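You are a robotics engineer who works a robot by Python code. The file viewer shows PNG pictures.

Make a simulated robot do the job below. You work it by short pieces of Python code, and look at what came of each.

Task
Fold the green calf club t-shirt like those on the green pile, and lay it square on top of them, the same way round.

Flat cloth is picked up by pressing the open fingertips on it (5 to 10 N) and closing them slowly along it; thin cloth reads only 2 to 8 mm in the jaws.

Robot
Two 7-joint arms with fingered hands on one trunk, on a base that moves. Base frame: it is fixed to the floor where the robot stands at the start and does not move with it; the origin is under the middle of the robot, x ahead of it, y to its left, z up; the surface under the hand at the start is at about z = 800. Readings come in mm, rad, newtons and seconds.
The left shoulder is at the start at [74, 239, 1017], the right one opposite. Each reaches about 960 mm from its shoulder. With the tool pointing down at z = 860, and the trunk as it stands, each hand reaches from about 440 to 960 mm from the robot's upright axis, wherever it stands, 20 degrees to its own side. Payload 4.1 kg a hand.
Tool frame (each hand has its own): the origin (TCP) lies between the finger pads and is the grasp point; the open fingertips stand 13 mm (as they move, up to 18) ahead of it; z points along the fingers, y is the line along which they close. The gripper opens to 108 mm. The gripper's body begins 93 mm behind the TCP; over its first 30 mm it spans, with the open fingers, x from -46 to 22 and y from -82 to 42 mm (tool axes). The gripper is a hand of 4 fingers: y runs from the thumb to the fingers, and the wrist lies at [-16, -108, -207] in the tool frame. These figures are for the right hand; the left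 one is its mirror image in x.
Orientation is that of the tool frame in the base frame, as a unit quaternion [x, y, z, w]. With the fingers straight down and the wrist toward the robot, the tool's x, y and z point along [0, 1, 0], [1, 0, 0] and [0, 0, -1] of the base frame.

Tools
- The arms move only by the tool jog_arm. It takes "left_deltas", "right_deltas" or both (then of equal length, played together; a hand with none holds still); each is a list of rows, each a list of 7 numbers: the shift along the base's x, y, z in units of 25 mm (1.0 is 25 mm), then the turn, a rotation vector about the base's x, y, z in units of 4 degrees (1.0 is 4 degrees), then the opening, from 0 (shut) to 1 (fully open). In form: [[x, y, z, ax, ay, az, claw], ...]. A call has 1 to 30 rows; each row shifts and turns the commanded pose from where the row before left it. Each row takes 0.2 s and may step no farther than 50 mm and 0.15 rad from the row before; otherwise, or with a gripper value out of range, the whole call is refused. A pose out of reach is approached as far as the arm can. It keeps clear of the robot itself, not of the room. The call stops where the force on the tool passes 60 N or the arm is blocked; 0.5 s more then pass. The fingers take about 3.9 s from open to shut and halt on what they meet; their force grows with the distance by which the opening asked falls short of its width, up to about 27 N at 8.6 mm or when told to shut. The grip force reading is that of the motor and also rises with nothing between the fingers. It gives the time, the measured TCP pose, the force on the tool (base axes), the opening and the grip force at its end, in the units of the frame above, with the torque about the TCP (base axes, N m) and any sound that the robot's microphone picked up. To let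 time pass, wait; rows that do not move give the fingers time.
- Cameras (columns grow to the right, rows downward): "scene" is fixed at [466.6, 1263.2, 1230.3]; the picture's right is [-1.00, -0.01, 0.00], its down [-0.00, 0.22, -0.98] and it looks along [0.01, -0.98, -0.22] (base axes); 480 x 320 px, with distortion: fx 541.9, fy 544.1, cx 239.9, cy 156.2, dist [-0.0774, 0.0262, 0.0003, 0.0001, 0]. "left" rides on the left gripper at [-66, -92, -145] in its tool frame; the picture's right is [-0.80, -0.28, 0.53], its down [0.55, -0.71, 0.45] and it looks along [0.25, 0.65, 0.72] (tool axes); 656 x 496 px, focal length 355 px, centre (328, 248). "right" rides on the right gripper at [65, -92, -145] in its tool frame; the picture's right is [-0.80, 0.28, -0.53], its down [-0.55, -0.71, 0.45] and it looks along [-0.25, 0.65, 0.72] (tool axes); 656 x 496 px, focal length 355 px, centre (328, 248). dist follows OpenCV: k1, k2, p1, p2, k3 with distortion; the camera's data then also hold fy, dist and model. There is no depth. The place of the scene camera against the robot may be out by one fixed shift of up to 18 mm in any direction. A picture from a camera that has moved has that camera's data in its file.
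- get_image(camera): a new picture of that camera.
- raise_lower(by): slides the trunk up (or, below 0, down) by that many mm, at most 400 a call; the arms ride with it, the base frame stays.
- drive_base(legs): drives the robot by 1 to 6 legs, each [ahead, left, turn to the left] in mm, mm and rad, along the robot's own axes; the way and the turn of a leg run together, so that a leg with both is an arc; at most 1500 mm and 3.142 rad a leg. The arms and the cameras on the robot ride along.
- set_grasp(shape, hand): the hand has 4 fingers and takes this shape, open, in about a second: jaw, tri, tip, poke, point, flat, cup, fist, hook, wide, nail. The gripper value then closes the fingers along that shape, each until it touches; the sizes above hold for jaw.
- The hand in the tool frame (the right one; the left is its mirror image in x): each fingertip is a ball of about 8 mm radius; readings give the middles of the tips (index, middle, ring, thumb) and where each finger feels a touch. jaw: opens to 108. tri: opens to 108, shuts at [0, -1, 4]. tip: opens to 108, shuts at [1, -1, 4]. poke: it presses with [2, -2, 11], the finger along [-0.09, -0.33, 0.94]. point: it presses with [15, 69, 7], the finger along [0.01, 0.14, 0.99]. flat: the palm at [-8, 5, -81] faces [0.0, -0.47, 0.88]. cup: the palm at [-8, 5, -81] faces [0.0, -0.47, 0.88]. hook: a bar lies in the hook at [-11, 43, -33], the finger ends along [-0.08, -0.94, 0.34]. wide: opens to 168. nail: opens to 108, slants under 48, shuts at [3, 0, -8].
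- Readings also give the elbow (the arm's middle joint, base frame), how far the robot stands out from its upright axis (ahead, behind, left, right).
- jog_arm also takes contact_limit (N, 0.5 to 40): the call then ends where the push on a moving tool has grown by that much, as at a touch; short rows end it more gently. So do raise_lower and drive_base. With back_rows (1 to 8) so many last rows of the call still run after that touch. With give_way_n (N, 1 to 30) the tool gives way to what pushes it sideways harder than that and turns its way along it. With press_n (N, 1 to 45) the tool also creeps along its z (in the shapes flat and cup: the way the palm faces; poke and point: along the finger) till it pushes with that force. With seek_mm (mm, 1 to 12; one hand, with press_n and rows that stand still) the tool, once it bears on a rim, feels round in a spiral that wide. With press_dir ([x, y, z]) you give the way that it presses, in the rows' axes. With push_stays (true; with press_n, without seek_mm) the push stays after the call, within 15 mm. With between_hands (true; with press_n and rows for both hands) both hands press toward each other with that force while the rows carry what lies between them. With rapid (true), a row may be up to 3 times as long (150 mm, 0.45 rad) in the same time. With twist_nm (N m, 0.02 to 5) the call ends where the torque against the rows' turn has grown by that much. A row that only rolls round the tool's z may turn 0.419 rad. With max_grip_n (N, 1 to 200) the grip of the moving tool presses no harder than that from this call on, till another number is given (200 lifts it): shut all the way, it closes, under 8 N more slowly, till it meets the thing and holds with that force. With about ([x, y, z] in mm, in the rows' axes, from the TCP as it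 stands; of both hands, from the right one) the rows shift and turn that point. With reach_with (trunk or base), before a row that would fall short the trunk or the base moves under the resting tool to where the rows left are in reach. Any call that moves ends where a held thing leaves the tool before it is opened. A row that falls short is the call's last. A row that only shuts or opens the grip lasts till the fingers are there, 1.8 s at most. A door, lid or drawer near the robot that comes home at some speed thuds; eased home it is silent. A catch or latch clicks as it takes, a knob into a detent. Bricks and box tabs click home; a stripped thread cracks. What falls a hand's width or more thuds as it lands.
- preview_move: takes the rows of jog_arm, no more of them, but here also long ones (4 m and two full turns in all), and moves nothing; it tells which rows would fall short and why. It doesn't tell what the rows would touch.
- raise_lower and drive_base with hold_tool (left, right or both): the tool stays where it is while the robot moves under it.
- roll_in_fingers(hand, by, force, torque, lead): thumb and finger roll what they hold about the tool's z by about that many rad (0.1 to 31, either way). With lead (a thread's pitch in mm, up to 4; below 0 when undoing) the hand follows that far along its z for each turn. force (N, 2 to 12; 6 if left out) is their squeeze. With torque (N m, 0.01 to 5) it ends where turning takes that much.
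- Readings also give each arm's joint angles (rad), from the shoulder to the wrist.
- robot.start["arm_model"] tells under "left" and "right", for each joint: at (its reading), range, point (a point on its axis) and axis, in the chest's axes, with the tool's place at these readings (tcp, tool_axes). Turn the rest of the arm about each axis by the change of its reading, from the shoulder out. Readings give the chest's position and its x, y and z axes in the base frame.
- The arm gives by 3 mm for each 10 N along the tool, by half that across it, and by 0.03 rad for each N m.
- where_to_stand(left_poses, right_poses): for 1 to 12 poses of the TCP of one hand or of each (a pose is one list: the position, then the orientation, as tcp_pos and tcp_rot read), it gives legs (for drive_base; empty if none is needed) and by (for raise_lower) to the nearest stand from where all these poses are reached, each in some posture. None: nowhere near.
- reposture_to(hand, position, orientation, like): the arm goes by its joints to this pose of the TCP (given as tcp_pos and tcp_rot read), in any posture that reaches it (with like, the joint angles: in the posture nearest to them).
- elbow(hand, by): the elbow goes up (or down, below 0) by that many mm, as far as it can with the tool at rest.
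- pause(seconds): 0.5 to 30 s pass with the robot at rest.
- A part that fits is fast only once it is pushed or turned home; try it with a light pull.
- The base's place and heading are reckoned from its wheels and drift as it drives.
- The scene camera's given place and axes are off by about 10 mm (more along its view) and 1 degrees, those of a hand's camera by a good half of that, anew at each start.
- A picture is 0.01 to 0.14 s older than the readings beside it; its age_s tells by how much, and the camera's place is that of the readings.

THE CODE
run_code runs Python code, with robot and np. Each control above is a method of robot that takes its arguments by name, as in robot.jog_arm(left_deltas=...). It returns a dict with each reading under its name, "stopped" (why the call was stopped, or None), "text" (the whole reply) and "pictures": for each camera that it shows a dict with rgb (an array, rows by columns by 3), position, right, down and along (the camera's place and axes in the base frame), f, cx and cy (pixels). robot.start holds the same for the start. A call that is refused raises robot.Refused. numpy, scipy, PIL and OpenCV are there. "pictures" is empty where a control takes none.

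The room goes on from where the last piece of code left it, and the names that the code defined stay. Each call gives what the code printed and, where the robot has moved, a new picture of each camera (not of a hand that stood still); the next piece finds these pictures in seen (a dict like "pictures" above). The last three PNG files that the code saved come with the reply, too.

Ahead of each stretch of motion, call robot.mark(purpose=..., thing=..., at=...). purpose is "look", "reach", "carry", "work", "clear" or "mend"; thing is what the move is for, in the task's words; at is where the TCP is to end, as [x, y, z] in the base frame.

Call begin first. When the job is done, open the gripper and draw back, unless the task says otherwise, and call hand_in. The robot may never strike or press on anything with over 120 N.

Request:
begin()

```text
The code runs in /workdir/runs/start0.
time_s: 0.0
left_tcp_pos: [475.8, 478.5, 1019.0]
left_tcp_rot: [0.707, 0.707, -0.001, -0.001]
left_wrist_force: [0.0, 0.0, 0.0]
left_wrist_torque: [0.0, 0.0, 0.0]
left_opening: 107.5
left_grip_force: 0.1
left_shape: jaw
left_fingertips: [[-9.0, 60.6, 4.0], [9.6, 61.9, 5.2], [27.5, 62.0, 0.2], [7.6, -60.4, 2.2]]
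left_joint angles: [0.194, 1.511, 0.501, 2.217, 1.525, -1.651, 0.665]
left_elbow: [125.0, 620.0, 1016.0]
right_tcp_pos: [677.9, -103.8, 1082.2]
right_tcp_rot: [0.705, 0.71, -0.002, 0.003]
right_wrist_force: [0.0, 0.0, 0.0]
right_wrist_torque: [0.0, 0.0, 0.0]
right_opening: 107.9
right_grip_force: 0.1
right_shape: jaw
right_fingertips: [[8.8, 60.8, 4.2], [-10.6, 62.3, 4.0], [-27.3, 61.1, -0.1], [-7.6, -60.5, 2.4]]
right_joint angles: [1.759, 0.895, -1.011, 1.396, -1.826, 1.602, -2.299]
right_elbow: [414.0, -393.0, 1173.0]
trunk travel left (down, up): [-523.0, 417.0]
robot x, y, heading: [-1.6, -0.3, -0.002]
stands out: [760.0, 290.0, 700.0, 470.0]
chest position: [3.6, 1.4, 1015.8]
chest axes: [[1.0, 0.0, -0.0036], [0.0, 1.0, -0.0014], [0.0036, 0.0014, 1.0]]
at 0 s; pictures: scene, right, left
```

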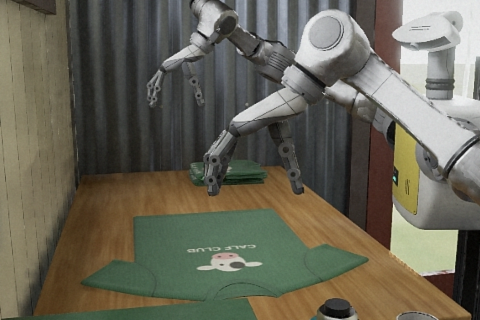

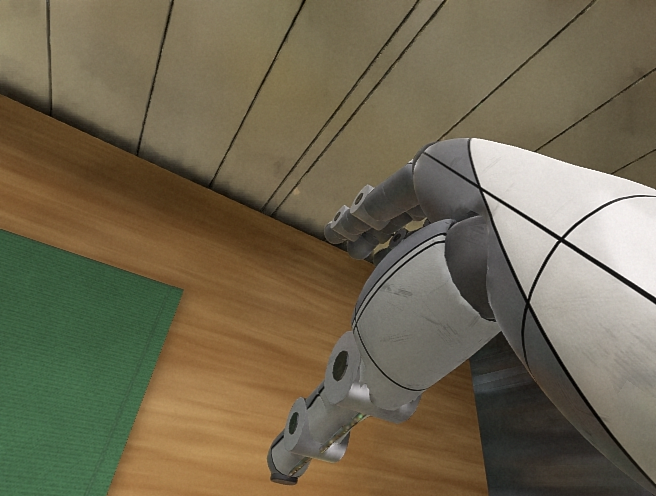

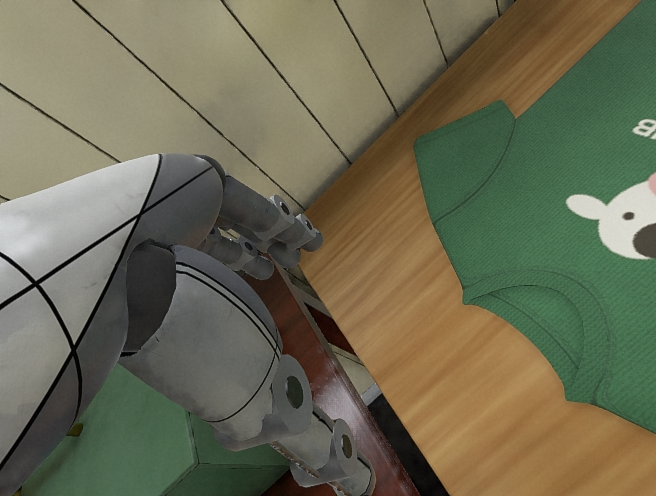

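```python
from PIL import Image
import cv2
P=robot.start['pictures']
for k,v in P.items():
    print(k,{a:b for a,b in v.items() if a!='rgb'})
print({k:v for k,v in robot.start.items() if k not in('pictures','text')})
im=Image.fromarray(P['scene']['rgb'])
im.resize((1440,960),Image.LANCZOS).save('s0.png')
im.crop((170,140,290,200)).resize((1440,720),Image.BICUBIC).save('s1.png')
```

```text
scene {'position': array([ 466.6, 1263.2, 1230.3]), 'right': array([-0.9999, -0.011 ,  0.    ]), 'down': array([-0.0024,  0.2195, -0.9756]), 'along': array([ 0.0107, -0.9755, -0.2195]), 'f': 541.9, 'cx': 239.9, 'cy': 156.2, 'fy': 544.1, 'dist': array([-0.0774,  0.0262,  0.0003,  0.0001,  0.    ]), 'model': 'radial', 'age_s': 0.084}
right {'position': array([ 585.2,  -38.9, 1227.6]), 'right': array([ 0.2881, -0.7921,  0.5382]), 'down': array([-0.7003, -0.5576, -0.4457]), 'along': array([ 0.6531, -0.2485, -0.7153]), 'f': 354.6, 'cx': 328.0, 'cy': 248.0, 'age_s': 0.036}
left {'position': array([ 384.9,  412.3, 1164. ]), 'right': array([-0.2829, -0.7984, -0.5316]), 'down': array([-0.7068,  0.5482, -0.447 ]), 'along': array([ 0.6483,  0.2494, -0.7194]), 'f': 354.6, 'cx': 328.0, 'cy': 248.0, 'age_s': 0.016}
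{'stopped': None, 'time_s': 0.0, 'left_tcp_pos': [475.8, 478.5, 1019.0], 'left_tcp_rot': [0.707, 0.707, -0.001, -0.001], 'left_wrist_force': [0.0, 0.0, 0.0], 'left_wrist_torque': [0.0, 0.0, 0.0], 'left_opening': 107.5, 'left_grip_force': 0.1, 'left_shape': 'jaw', 'left_fingertips': [[-9.0, 60.6, 4.0], [9.6, 61.9, 5.2], [27.5, 62.0, 0.2], [7.6, -60.4, 2.2]], 'left_joint angles': [0.194, 1.511, 0.501, 2.217, 1.525, -1.651, 0.665], 'left_elbow': [125.0, 620.0, 1016.0], 'right_tcp_pos': [677.9, -103.8, 1082.2], 'right_tcp_rot': [0.705, 0.71, -0.002, 0.003], 'right_wrist_force': [0.0, 0.0, 0.0], 'right_wrist_torque': [0.0, 0.0, 0.0], 'right_opening': 107.9, 'right_grip_force': 0.1, 'right_shape': 'jaw', 'right_fingertips': [[8.8, 60.8, 4.2], [-10.6, 62.3, 4.0], [-27.3, 61.1, -0.1], [-7.6, -60.5, 2.4]], 'right_joint angles': [1.759, 0.895, -1.011, 1.396, -1.826, 1.602, -2.299], 'right_elbow': [414.0, -393.0, 1173.0], 'trunk travel left (down, up)': [-523.0, 417.0], 'robot x, y, heading': [-1.6, -0.3, -0.002], 'stands out': [760.0, 290.0, 700.0, 470.0], 'chest position': [3.6, 1.4, 1015.8], 'chest axes': [[1.0, 0.0, -0.0036], [0.0, 1.0, -0.0014], [0.0036, 0.0014, 1.0]], 'arm_model': {'left': {'at': [0.19356, 1.51076, 0.50161, 2.21727, 1.52559, -1.65178, 0.66427], 'range': [[-1.15192, 2.96706], [-0.40143, 2.56563], [-2.56563, 2.56563], [0.03491, 2.51327], [-2.86234, 2.86234], [-2.00713, 2.00713], [-3.00197, 3.00197]], 'point': [[66.4, 164.3, 0.8], [70.6, 237.7, 1.3], [78.4, 352.2, -4.7], [120.9, 618.6, 1.4], [198.0, 578.3, 69.1], [359.0, 491.3, 214.5], [392.4, 491.5, 170.8]], 'axis': [[0.0011, -0.9549, -0.2968], [0.9807, -0.0571, 0.1872], [-0.068, -0.9963, 0.0521], [0.6324, -0.0834, -0.7701], [-0.575, 0.6157, -0.5388], [-0.4899, -0.7865, -0.3759], [-0.6066, -0.0022, 0.795]], 'slides':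 [False, False, False, False, False, False, False], 'tcp': [468.5, 475.7, 8.2], 'tool_axes': [[-0.0003, 1.0, 0.0025], [1.0, 0.0002, 0.006], [0.006, 0.0025, -1.0]]}, 'right': {'at': [1.75947, 0.89605, -1.01142, 1.39591, -1.82631, 1.60291, -2.29808], 'range': [[-1.15192, 2.96706], [-0.40143, 2.56563], [-2.56563, 2.56563], [0.03491, 2.51327], [-2.86234, 2.86234], [-2.00713, 2.00713], [-3.00197, 3.00197]], 'point': [[66.4, -167.0, 0.3], [87.7, -233.0, 25.0], [180.9, -289.4, 61.3], [410.0, -394.2, 158.1], [486.3, -334.7, 211.0], [560.1, -123.0, 277.2], [593.6, -122.9, 233.6]], 'axis': [[-0.001, -0.9557, 0.2942], [0.1909, -0.289, -0.9381], [0.8117, -0.4909, 0.3164], [-0.4547, -0.1912, 0.8699], [0.5021, 0.7516, 0.4277], [-0.5968, 0.6591, -0.4576], [0.6094, 0.0014, -0.7929]], 'slides': [False, False, False, False, False, False, False], 'tcp': [670.2, -106.8, 71.2], 'tool_axes': [[-0.007, 1.0, -0.0036], [0.9999, 0.007, 0.0095], [0.0096, -0.0035, -1.0]]}}}
at 0 s; pictures: s0.png, s1.png
```

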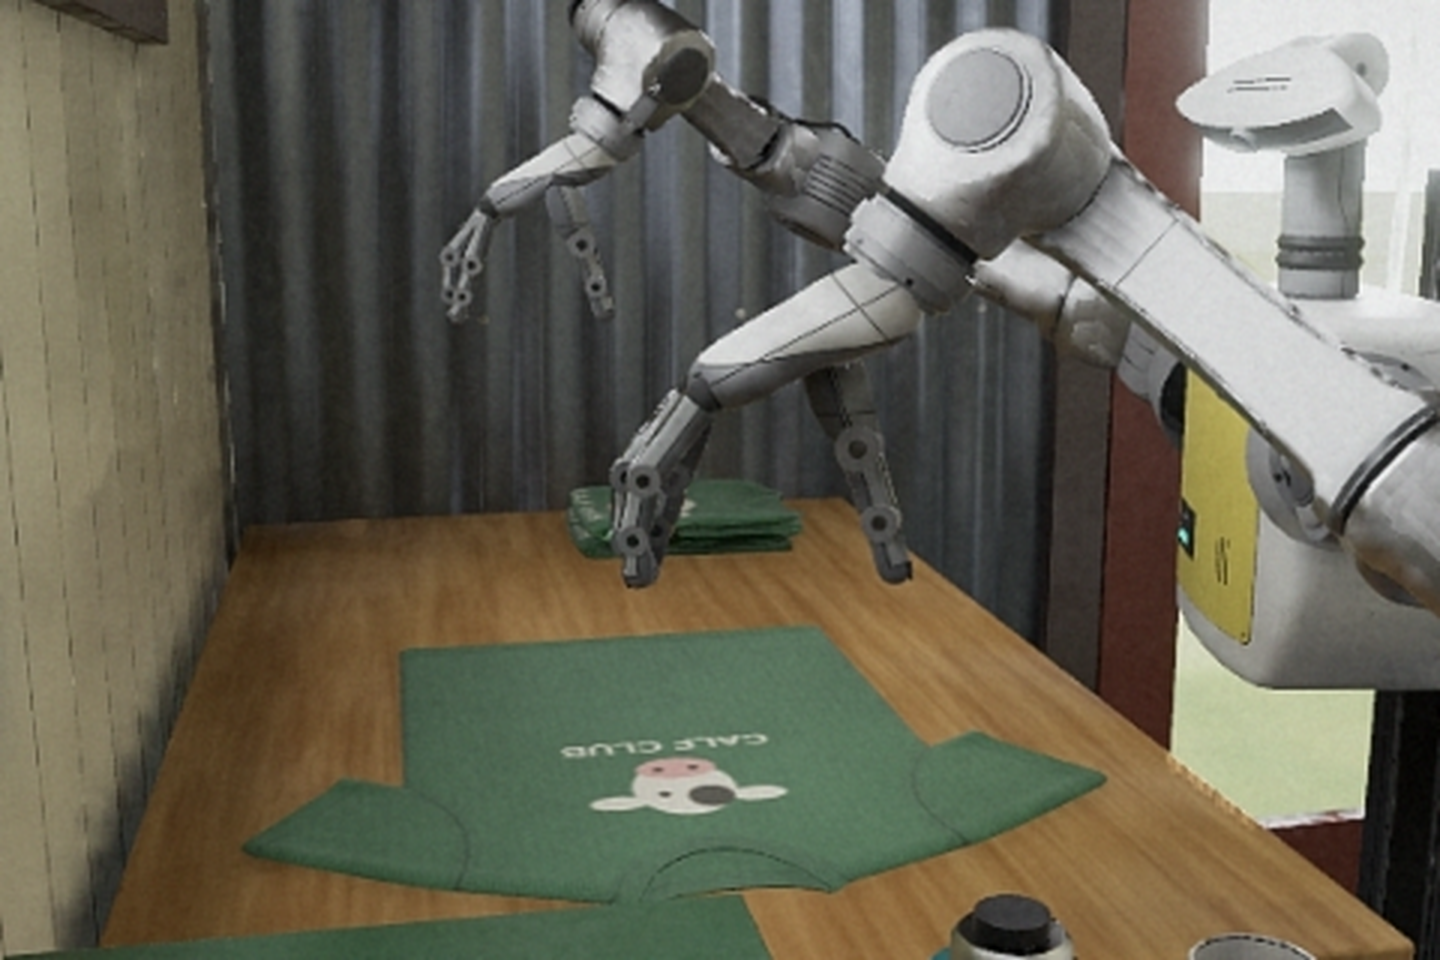

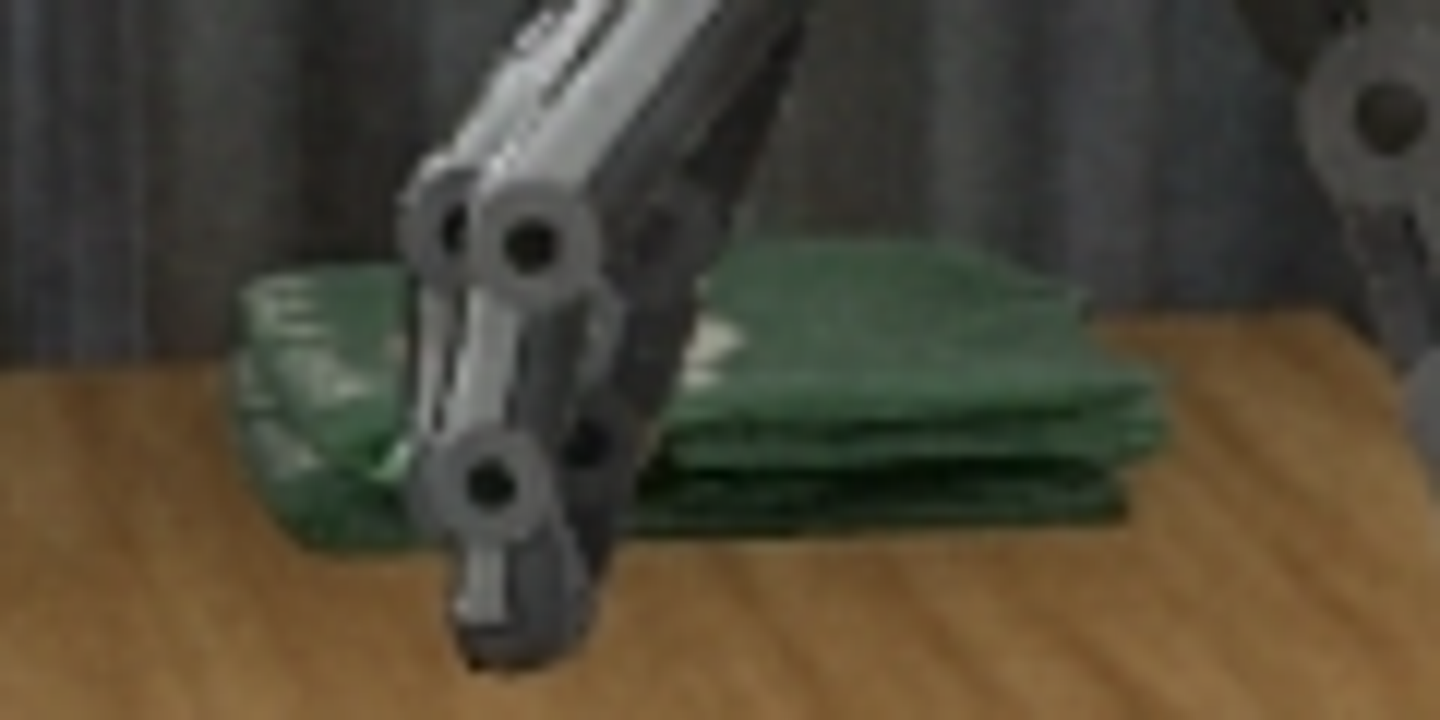

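```python
def proj(c,X):
    X=np.asarray(X,float); d=X-c['position']
    z=d@c['along']; x=(d@c['right'])/z; y=(d@c['down'])/z
    if 'dist' in c:
        k1,k2,p1,p2,k3=c['dist']; r2=x*x+y*y; s=1+k1*r2+k2*r2*r2+k3*r2**3
        x,y=x*s+2*p1*x*y+p2*(r2+2*x*x), y*s+p1*(r2+2*y*y)+2*p2*x*y
    return np.stack([c['cx']+c['f']*x, c['cy']+c.get('fy',c['f'])*y],-1), z
def ray(c,u,v):
    x=(u-c['cx'])/c['f']; y=(v-c['cy'])/c.get('fy',c['f'])
    if 'dist' in c:
        K=np.array([[c['f'],0,c['cx']],[0,c['fy'],c['cy']],[0,0,1]])
        x,y=cv2.undistortPoints(np.array([[[u,v]]],float),K,np.array(c['dist']))[0,0]
    d=x*c['right']+y*c['down']+c['along']; return d/np.linalg.norm(d)
def bp(c,u,v,z=800):
    d=ray(c,u,v); return c['position']+d*(z-c['position'][2])/d[2]
def ortho(c,z=800,xr=(150,1050),yr=(-900,800),s=0.8,grid=True):
    # image: up = +x, left = +y
    xs=np.arange(xr[1],xr[0],-1/s); ys=np.arange(yr[1],yr[0],-1/s)
    Y,X=np.meshgrid(ys,xs); W=np.stack([X,Y,np.full_like(X,z)],-1)
    uv,d=proj(c,W); 
    dd=W-c['position']; bad=(d<=1)|(np.hypot(dd@c['right'],dd@c['down'])/np.maximum(d,1e-3)>1.3)
    uv[bad]=-10
    o=cv2.remap(np.ascontiguousarray(c['rgb']),uv[...,0].astype('f4'),uv[...,1].astype('f4'),cv2.INTER_CUBIC)
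    if grid:
        for x in range(int(np.ceil(xr[0]/100))*100,xr[1],100):
            r=int((xr[1]-x)*s); o[r,::4]=(255,255,0); cv2.putText(o,str(x),(2,r-2),0,0.4,(255,255,255),1)
        for y in range(int(np.ceil(yr[0]/100))*100+100*(yr[0]%100==0),yr[1],100):
            q=int((yr[1]-y)*s); o[::4,q]=(255,255,0); cv2.putText(o,str(y),(q+2,12),0,0.4,(255,255,255),1)
    return o
def save(a,n): Image.fromarray(a).save(n)
for k in P: save(ortho(P[k]),'o_%s.png'%k)
c=P['scene']
for n,(u,v) in dict(hemfar=(402,651),hemnear=(817,626),pitfar=(405,790),slv1=(342,780),slv2=(243,849),shfar=(457,889),neckfar=(632,903),necknear=(838,890),shnear=(968,845),slv3=(1106,776),slv4=(975,731),pitnear=(930,745),t1=(243,527),t2=(838,497),t3=(1410,945),p1=(585,558),p2=(792,550)).items():
    print(n,bp(c,u/3-.33,v/3-.33).round())
```

```text
hemfar [738.  20. 800.]
hemnear [399. -50. 800.]
pitfar [681. 292. 800.]
slv1 [726. 277. 800.]
slv2 [761. 380. 800.]
shfar [625. 427. 800.]
neckfar [525. 442. 800.]
necknear [410. 425. 800.]
shnear [329. 368. 800.]
slv3 [223. 265. 800.]
slv4 [299. 186. 800.]
pitnear [334. 212. 800.]
t1 [ 986. -371.  800.]
t2 [ 354. -511.  800.]
t3 [110. 490. 800.]
p1 [ 615. -258.  800.]
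p2 [ 413. -289.  800.]
at 0 s; pictures: o_scene.png, o_right.png, o_left.png
```

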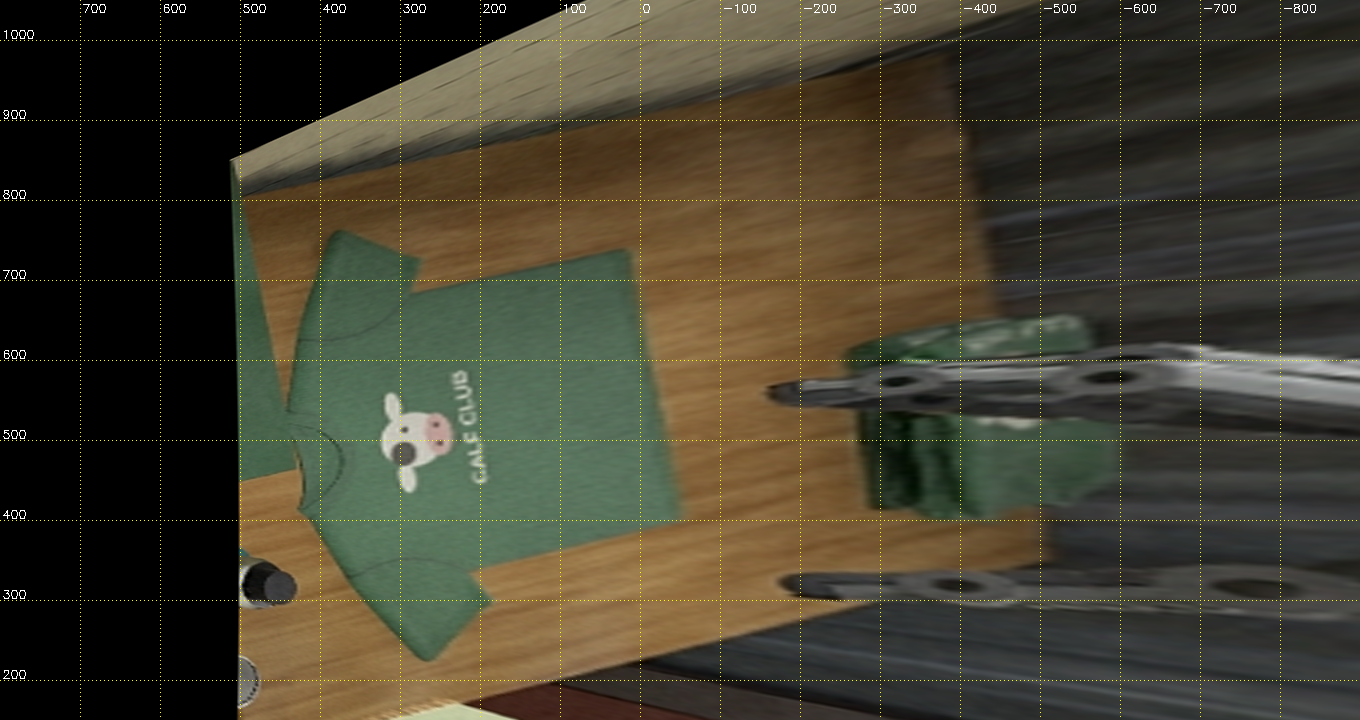

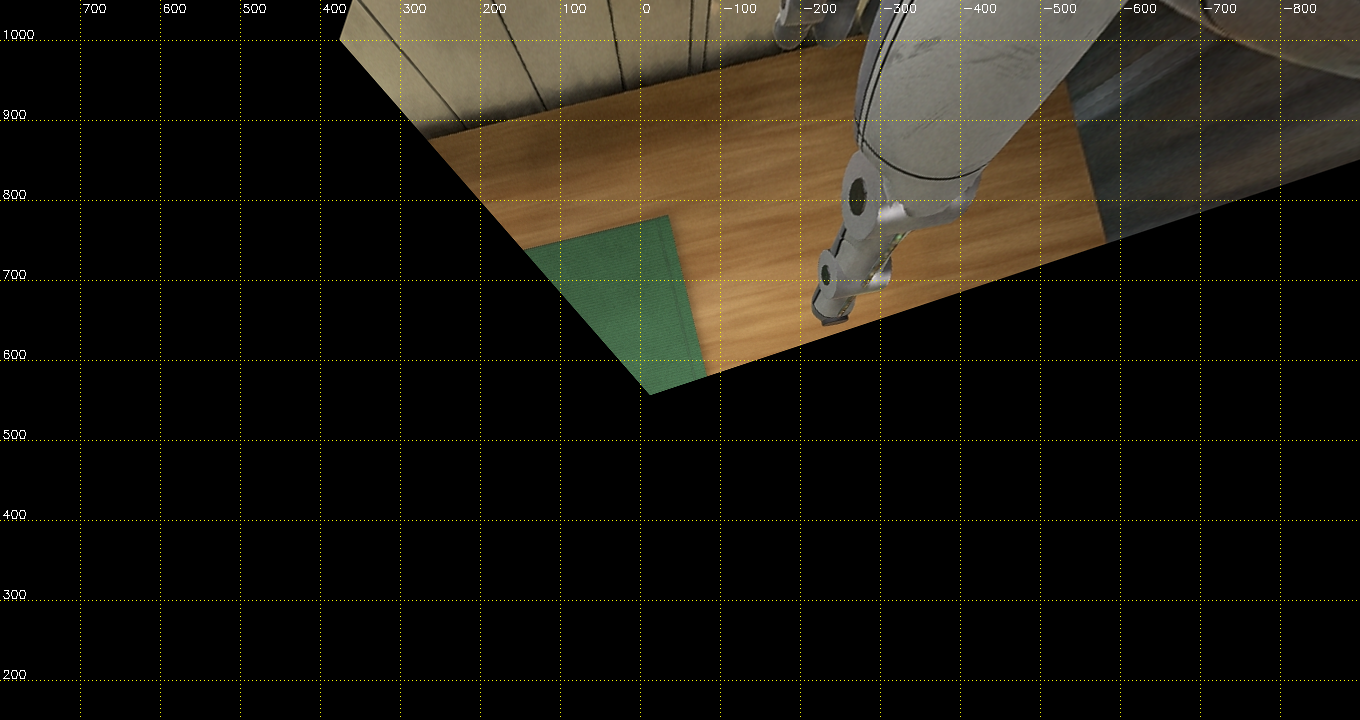

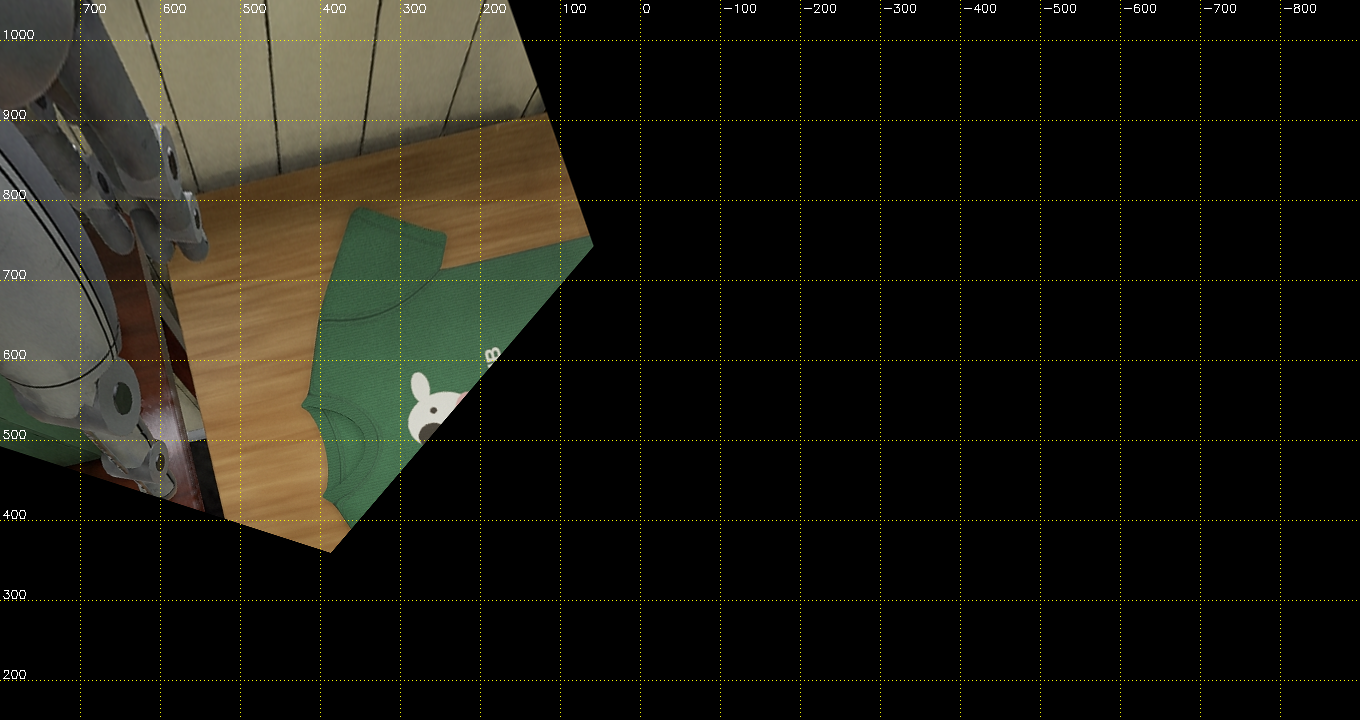

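```python
import time
from scipy.spatial.transform import Rotation as R, Slerp
def tri(obs):
    A=np.zeros((3,3));b=np.zeros(3)
    for c,u,v in obs:
        d=ray(c,u,v);M=np.eye(3)-np.outer(d,d);A+=M;b+=M@c['position']
    X=np.linalg.solve(A,b)
    return X,[np.round(np.linalg.norm(np.cross(X-c['position'],ray(c,u,v))),1) for c,u,v in obs]
S,L,Rr=P['scene'],P['left'],P['right']
s=lambda u,v:(S,u/3-.33,v/3-.33)
print(tri([s(402,651),(Rr,183,290)]))
print(tri([s(342,780),(L,502,100)]),tri([s(243,849),(L,415,140)]),tri([s(405,790),(L,516,119)]),tri([s(838,890),(L,567,400)]))
for n,c,uv in [('hemfar',Rr,(183,290)),('slv1',L,(502,100)),('slv2',L,(415,140)),('pit',L,(516,119)),('nk far',L,(464,304)),('nk near',L,(567,400)),('wallR1',Rr,(0,95)),('wallR2',Rr,(320,236)),('wallL1',L,(520,0)),('wallL2',L,(305,208)),('endL1',L,(302,265)),('endL2',L,(448,495)),('endR1',Rr,(470,360)),('endR2',Rr,(487,495))]:
    print(n,bp(c,*uv).round())
# wall corner
for uv in [(200,10),(228,400),(238,520)]:
    d=ray(S,uv[0]/3,uv[1]/3); n=np.array([.97,.243,0]); t=(n@(np.array([893,0,0])-S['position']))/(n@d); print((S['position']+t*d).round())
for k in ('left','right'):
    Image.fromarray(P[k]['rgb']).resize((1312,992),Image.LANCZOS).save('b_%s.png'%k)
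```

```text
(array([766.76593355, -35.78174998, 787.93663626]), [np.float64(17.9), np.float64(17.9)])
(array([741.40038168, 245.97618228, 795.85278252]), [np.float64(11.8), np.float64(11.8)]) (array([775.5567763 , 357.10181684, 797.97640362]), [np.float64(11.2), np.float64(11.2)]) (array([699.02708577, 254.34992057, 794.23801182]), [np.float64(14.3), np.float64(14.3)]) (array([419.21996082, 397.96007247, 788.26709692]), [np.float64(11.5), np.float64(11.5)])
hemfar [781. -35. 800.]
slv1 [754. 242. 800.]
slv2 [790. 354. 800.]
pit [713. 250. 800.]
nk far [542. 423. 800.]
nk near [429. 397. 800.]
wallR1 [874. 265. 800.]
wallR2 [ 988. -166.  800.]
wallL1 [903. 116. 800.]
wallL2 [813. 550. 800.]
endL1 [714. 586. 800.]
endL2 [403. 521. 800.]
endR1 [ 951. -534.  800.]
endR2 [ 746. -580.  800.]
[ 950. -227. 1315.]
[ 965. -288.  949.]
[ 973. -318.  820.]
at 0 s; pictures: b_left.png, b_right.png
```

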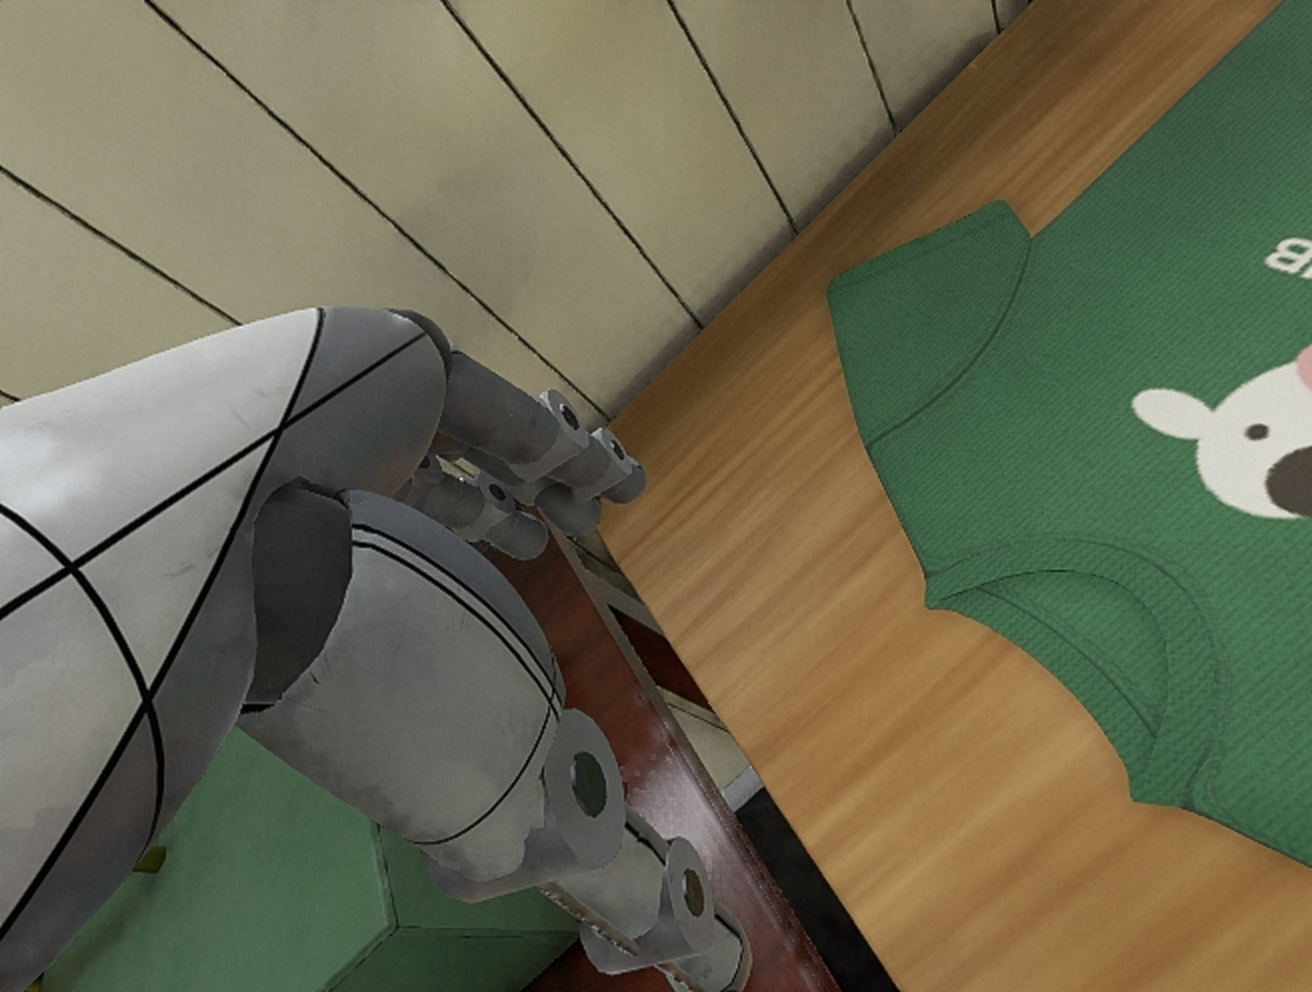

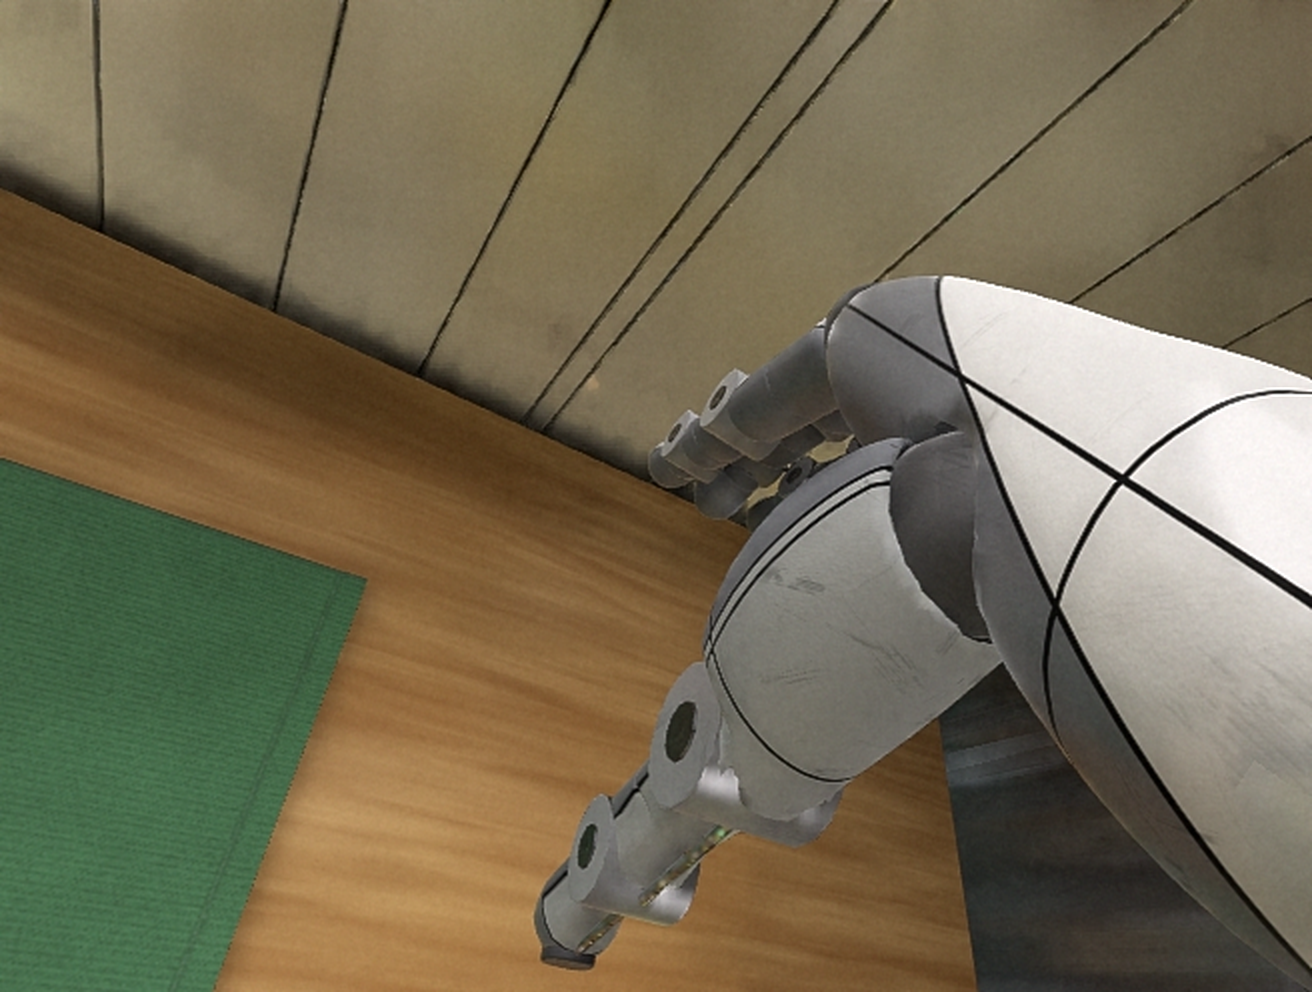

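```python
R0=R.from_matrix(np.array([[0,1,0],[1,0,0],[0,0,-1]]).T)
CAM={'right':dict(p=np.array([65,-92,-145.])), 'left':dict(p=np.array([-66,-92,-145.]))}
st=robot.start
for h in CAM:
    Rt=R.from_quat(st[h+'_tcp_rot']); c=P[h]
    CAM[h]=dict(p=Rt.inv().apply(c['position']-np.array(st[h+'_tcp_pos'])),**{k:Rt.inv().apply(c[k]) for k in('right','down','along')})
def camat(h,p,Rt):
    c=CAM[h]; return dict(position=np.array(p)+Rt.apply(c['p']),right=Rt.apply(c['right']),down=Rt.apply(c['down']),along=Rt.apply(c['along']),f=354.6,cx=328,cy=248)
mask=np.zeros((496,656),np.uint8)
cv2.fillPoly(mask,[np.array([(262,490),(265,440),(325,350),(355,300),(375,265),(320,240),(350,185),(425,140),(470,135),(656,185),(656,496),(620,496),(500,335),(410,425),(340,465)])],1)
def free(h,uv,m=15):
    d=cv2.dilate(mask,np.ones((2*m+1,2*m+1),np.uint8))
    if h=='left': d=d[:,::-1]
    return np.array([m<=u<656-m and m<=v<496-m and not d[int(v),int(u)] for u,v in uv])
md=cv2.distanceTransform(np.pad(1-mask,1),cv2.DIST_L2,3)[1:-1,1:-1]
def margin(h,uv):
    u=uv[:,0] if h=='right' else 655-uv[:,0]; v=uv[:,1]
    if (u<0).any() or (u>655).any() or (v<0).any() or (v>495).any(): return -1
    return md[v.astype(int),u.astype(int)].min()
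th=np.radians(13); A=np.array([np.cos(th),np.sin(th),0]); B=np.array([-np.sin(th),np.cos(th),0]); Z=np.array([0,0,1.])
pc=np.array([570,-430,850.])
pts=np.array([pc+i*A+j*B for i in(-125,0,125) for j in(-105,0,105)])
p0=np.array(st['right_tcp_pos']); rng=np.random.default_rng(0); res=[]
for _ in range(60000):
    p=np.array([rng.uniform(380,700),rng.uniform(-480,-100),rng.uniform(1000,1120)])
    rv=np.radians([rng.uniform(-45,20),rng.uniform(-10,45),rng.uniform(-70,10)])
    Rt=R.from_rotvec(rv)*R0; c=camat('right',p,Rt); uv,z=proj(c,pts)
    if (z<50).any(): continue
    m=margin('right',uv)
    if m>18:
        d=pc-c['position']; tilt=np.degrees(np.arccos(-d[2]/np.linalg.norm(d)))
        res.append((np.linalg.norm(p-p0)+4*np.degrees(np.linalg.norm(rv))+3*tilt,p.round(),np.degrees(rv).round(),round(tilt),round(np.linalg.norm(d)),m))
res.sort(key=lambda r:r[0])
for r in res[:12]: print(r)
```

```text
(np.float64(396.2025459656627), array([ 690., -120., 1106.]), array([-40.,  31.,   5.]), 53, 590, np.float32(22.863804))
(np.float64(411.95505248622226), array([ 627., -118., 1115.]), array([-41.,  24.,  -2.]), 53, 588, np.float32(23.7486))
(np.float64(427.7764827221469), array([ 634., -148., 1107.]), array([-42.,  30.,  -3.]), 52, 563, np.float32(35.18751))
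(np.float64(438.71234546073157), array([ 691., -187., 1088.]), array([-40.,  32.,   3.]), 50, 529, np.float32(32.47))
(np.float64(438.7646788448761), array([ 662., -190., 1107.]), array([-39.,  28., -13.]), 50, 538, np.float32(29.710308))
(np.float64(439.2802103080369), array([ 690., -179., 1116.]), array([-37.,  37.,   6.]), 48, 557, np.float32(27.926706))
(np.float64(442.7953197015483), array([ 684., -148., 1087.]), array([-42.,  38., -11.]), 56, 564, np.float32(23.818804))
(np.float64(443.8086046521354), array([ 693., -183., 1104.]), array([-43.,  30.,   4.]), 50, 539, np.float32(32.47))
(np.float64(445.9333008242651), array([ 644., -222., 1117.]), array([-37.,  28.,   8.]), 43, 516, np.float32(42.989014))
(np.float64(446.85782772653613), array([ 632., -113., 1116.]), array([-41.,  10., -35.]), 57, 594, np.float32(21.908804))
(np.float64(448.1571351979673), array([ 632., -143., 1107.]), array([-41.,  22., -28.]), 55, 567, np.float32(29.3522))
(np.float64(448.92372866968293), array([ 579., -168., 1107.]), array([-41.,  17.,  -3.]), 51, 542, np.float32(26.6136))
at 0 s; pictures: none, as the robot has not moved
```

```python
r2=[r for r in res if r[3]<30 and r[4]<430 and r[1][1]>-400]
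for r in r2[:10]: print(r)
cur={h:dict(p=np.array(st[h+'_tcp_pos']),R=R.from_quat(st[h+'_tcp_rot']),g=1.0) for h in('left','right')}
last=st
def upd(r):
    global last
    last=r
    for h in cur:
        if h+'_tcp_pos' in r: cur[h]['p']=np.array(r[h+'_tcp_pos']); cur[h]['R']=R.from_quat(r[h+'_tcp_rot'])
def show(r,hs=('left','right')):
    print('t',r.get('time_s'),'stopped:',r.get('stopped'))
    for h in hs:
        print(' ',h,r[h+'_tcp_pos'],'rv',np.degrees((R.from_quat(r[h+'_tcp_rot'])*R0.inv()).as_rotvec()).round(1),'F',r[h+'_wrist_force'],'open',r[h+'_opening'],'grip',r[h+'_grip_force'],'elb',r[h+'_elbow'],'q',r[h+'_joint angles'])
def rows_from(h,poses):
    p,Rt=cur[h]['p'],cur[h]['R']; out=[]
    for q,Rq,g in poses:
        out.append([*((np.array(q)-p)/25),*(np.degrees((Rq*Rt.inv()).as_rotvec())/4),float(g)]); p,Rt=np.array(q),Rq
    return [[float(x) for x in r] for r in out]
def ease(n):
    t=np.arange(1,n+1)/n; return 0.5*t+0.5*(3*t*t-2*t**3)
def line(h,p,Rt,n,g=None,via=None):
    p0,Ra=cur[h]['p'],cur[h]['R']; p=np.array(p,float); g=cur[h]['g'] if g is None else g
    sl=Slerp([0,1],R.concatenate([Ra,Rt])); out=[]
    for t in ease(n):
        q=p0+(p-p0)*t if via is None else (1-t)**2*p0+2*t*(1-t)*np.array(via)+t*t*p
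        out.append((q,sl(min(t,1)),g))
    return out
r=r2[0]
rows=rows_from('right',line('right',r[1],R.from_rotvec(np.radians(r[2]))*R0,12))
pv=robot.preview_move(right_deltas=rows); print(pv)
```

```text
(np.float64(465.0055193732415), array([ 593., -387., 1086.]), array([-15.,  22.,   8.]), 20, 412, np.float32(20.539503))
(np.float64(533.7994244679803), array([ 589., -373., 1101.]), array([-20.,  19., -31.]), 28, 423, np.float32(21.494503))
(np.float64(538.0511390904552), array([ 595., -384., 1092.]), array([-28.,  30.,  -5.]), 27, 408, np.float32(19.1))
(np.float64(538.3378499417097), array([ 629., -388., 1098.]), array([-24.,  34., -10.]), 26, 421, np.float32(29.296007))
(np.float64(540.8679378444333), array([ 524., -392., 1102.]), array([-21.,   5., -24.]), 28, 415, np.float32(22.92))
(np.float64(543.1281925949485), array([ 530., -394., 1088.]), array([-20.,  22., -19.]), 25, 406, np.float32(38.340412))
(np.float64(545.7481512712732), array([ 539., -397., 1110.]), array([-25.,  25., -10.]), 24, 422, np.float32(42.02))
(np.float64(557.3139112463939), array([ 546., -394., 1105.]), array([-17.,  16., -34.]), 24, 418, np.float32(35.60181))
(np.float64(559.7076894806999), array([ 557., -389., 1116.]), array([-20.,  15., -35.]), 25, 426, np.float32(20.055))
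(np.float64(566.0697180108837), array([ 551., -389., 1072.]), array([-22.,  26., -26.]), 27, 387, np.float32(37.56801))
{'stopped': None, 'text': 'every row is in reach\nright fingertips at the last pose, as now bent (base frame): [[645.0, -375.0, 1058.0], [649.0, -394.0, 1062.0], [654.0, -410.0, 1069.0], [536.0, -401.0, 1110.0]]', 'every row is in reach': '', 'right fingertips at the last pose, as now bent (base frame)': [[645.0, -375.0, 1058.0], [649.0, -394.0, 1062.0], [654.0, -410.0, 1069.0], [536.0, -401.0, 1110.0]], 'pictures': {}}
at 0 s; pictures: scene
```

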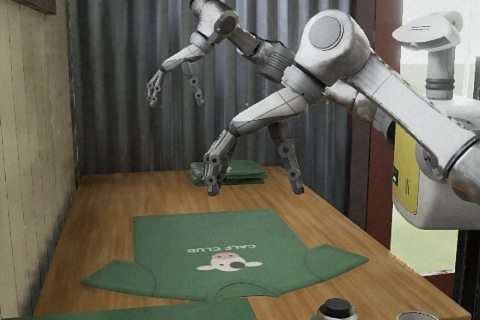

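```python
def rot(rv): return R.from_rotvec(np.radians(rv))*R0
def go(left=None,right=None,**kw):
    a={}
    if left is not None: a['left_deltas']=rows_from('left',left); cur['left']['g']=left[-1][2]
    if right is not None: a['right_deltas']=rows_from('right',right); cur['right']['g']=right[-1][2]
    r=robot.jog_arm(**a,**kw); upd(r); show(r,[h for h in('left','right') if h+'_deltas' in a]); return r
tp=[585,-365,1085]
robot.mark(purpose='look',thing='green pile',at=tp)
r=go(right=line('right',tp,rot([-21,26,0]),11))
V1=robot.get_image(camera='right')['pictures']['right']
Image.fromarray(V1['rgb']).resize((1312,992),Image.LANCZOS).save('v1.png')
save(ortho(V1,z=850,xr=(380,780),yr=(-650,-200),s=2.5),'v1o.png')
```

```text
t 3.3 stopped: None
  right [583.7, -365.6, 1086.2] rv [-20.9  26.    0.2] F [1.3, 0.2, -2.1] open 107.9 grip 0.1 elb [315.0, -489.0, 1217.0] q [1.932, 1.271, -1.429, 1.346, -1.576, 1.868, -2.857]
at 3 s; pictures: scene, right, v1.png, v1o.png
```

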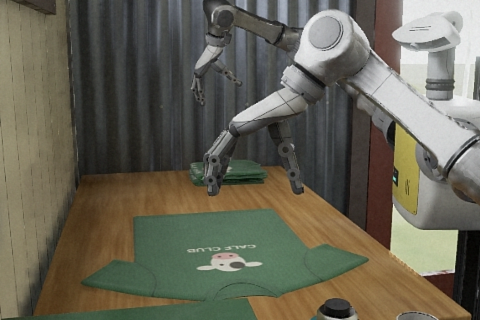

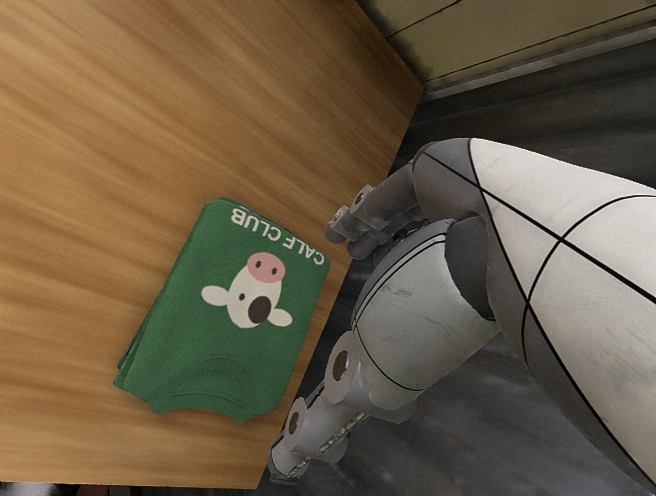

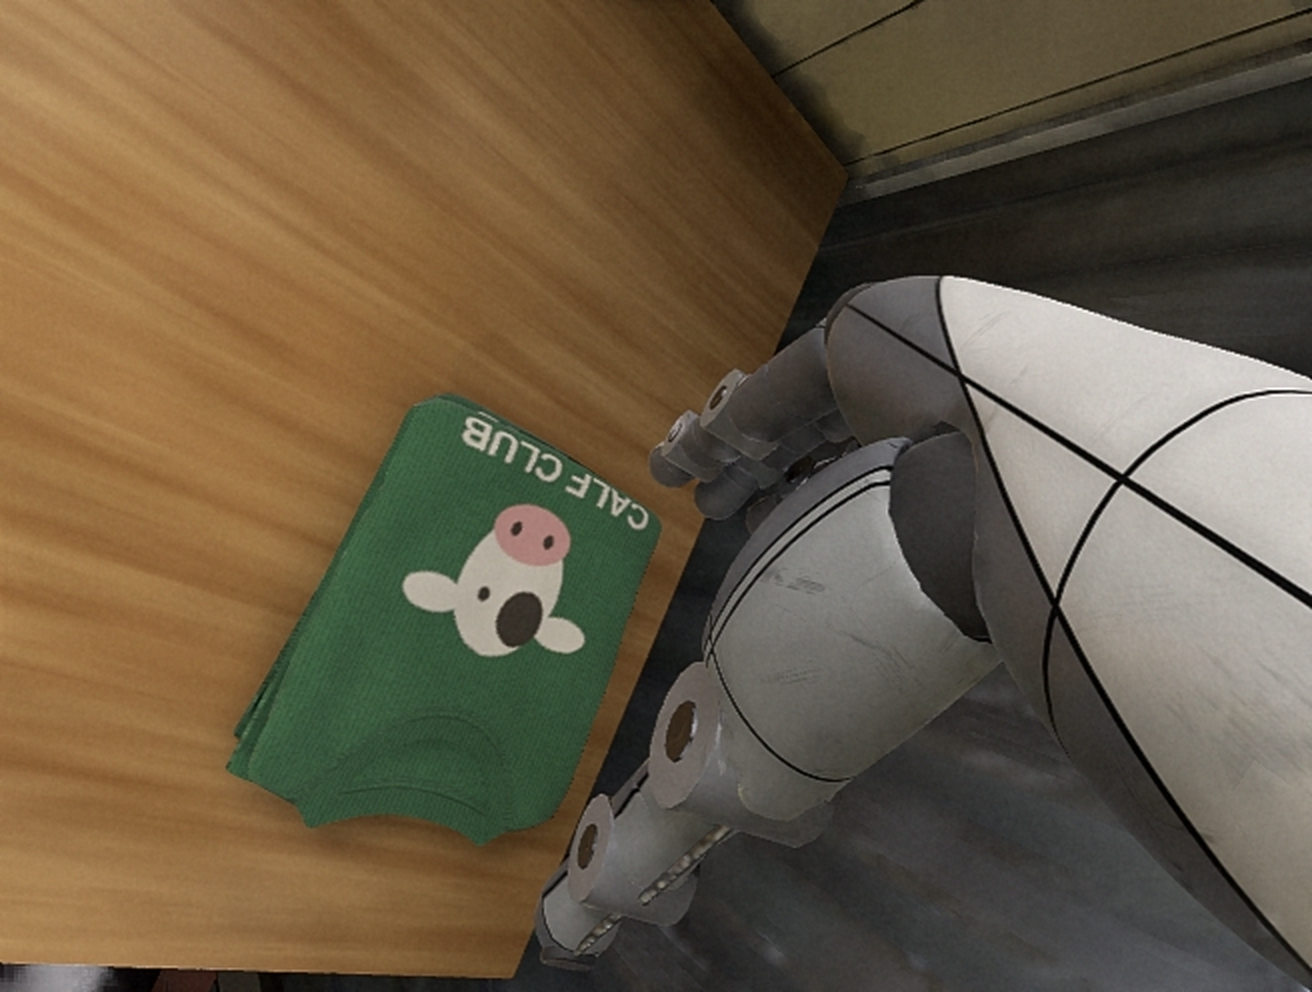

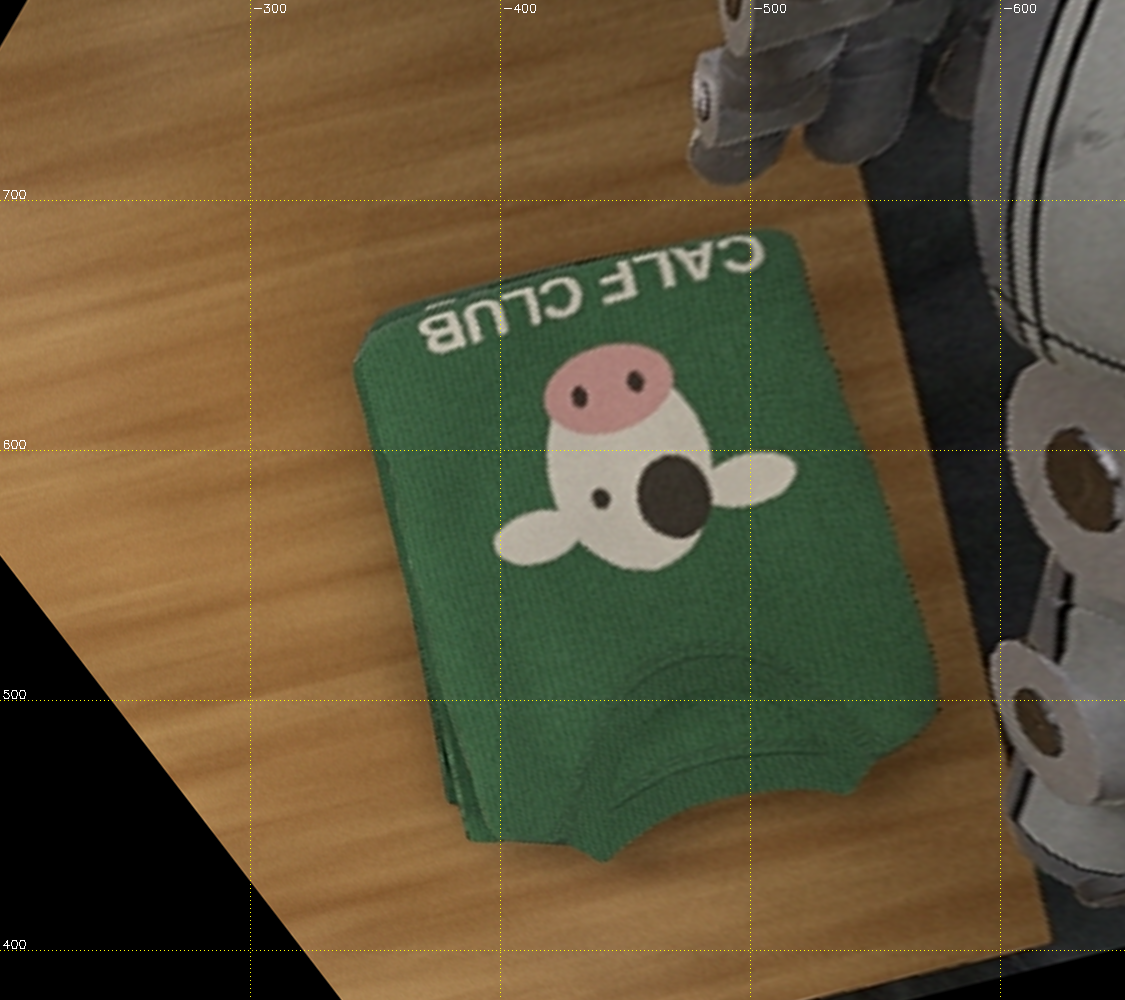

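```python
v=lambda u,w:(V1,u/2-.25,w/2-.25)
print('table far corner',tri([v(848,178),s(243,527)]), bp(V1,424,89).round())
print('table near corner',tri([v(513,977),s(838,497)]), bp(V1,256.5,488.5).round())
for n,uv in dict(near_edge=(0,963),wall=(708,0),end=(700,525)).items(): print(n,bp(V1,uv[0]/2,uv[1]/2).round())
# table end from two right views
def plane(c,a,b):
    n=np.cross(ray(c,*a),ray(c,*b)); return n/np.linalg.norm(n),c['position']
def isect(p1,p2,x):
    (n1,c1),(n2,c2)=p1,p2
    return np.linalg.solve(np.array([n1,n2,[1,0,0]]),[n1@c1,n2@c2,x])
print(isect(plane(V1,(424,89),(256.5,488.5)),plane(Rr,(470,360),(487,495)),850))
for uv in [(860,198),(1312,72),(860,180),(1312,45)]:
    d=ray(V1,uv[0]/2,uv[1]/2); t=(920-A@V1['position'])/(A@d); X=V1['position']+t*d; print('corner',X.round(),'b',round(B@X))
for z in (800,840,850,860):
  print(z,[ (round(A@X),round(B@X)) for X in [bp(V1,u/2,w/2,z) for u,w in[(415,405),(662,525),(555,820),(484,846),(310,828),(240,775),(235,735)]]])
for n,X in dict(tfar=bp(V1,424,89),tnear=bp(V1,256.5,488.5),ne=bp(V1,0,481.5),hemfar=bp(Rr,183,290),pit=bp(L,516,119),nkf=bp(L,464,304),nkn=bp(L,567,400),slv2=bp(L,415,140),slv1=bp(L,502,100)).items(): print(n,round(A@X),round(B@X))
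Image.fromarray(V1['rgb'][180:440,90:350]).resize((1300,1300),Image.BICUBIC).save('v1c.png')
```

```text
table far corner (array([1042.96025898, -507.10487082,  780.04746766]), [np.float64(21.2), np.float64(21.2)]) [1053. -505.  800.]
table near corner (array([ 349.11862155, -732.47100804,  742.17829615]), [np.float64(9.7), np.float64(9.7)]) [ 383. -671.  800.]
near_edge [ 315. -381.  800.]
wall [1009. -322.  800.]
end [ 727. -583.  800.]
[ 850.         -553.62927085  802.11202101]
corner [1068. -535.  789.] b -762
corner [1067. -530. 1101.] b -756
corner [1063. -516.  801.] b -742
corner [1062. -512. 1103.] b -738
800 [(550, -491), (562, -697), (334, -717), (308, -669), (303, -551), (325, -501), (345, -488)]
840 [(544, -480), (555, -666), (348, -684), (325, -641), (320, -534), (340, -488), (358, -477)]
850 [(542, -477), (553, -658), (352, -676), (329, -634), (324, -529), (344, -485), (361, -474)]
860 [(541, -474), (551, -651), (356, -668), (334, -627), (329, -525), (348, -482), (365, -471)]
tfar 912 -729
tnear 222 -740
ne 221 -442
hemfar 753 -210
pit 751 84
nkf 623 290
nkn 508 290
slv2 849 168
slv1 789 66
at 3 s; pictures: v1c.png
```

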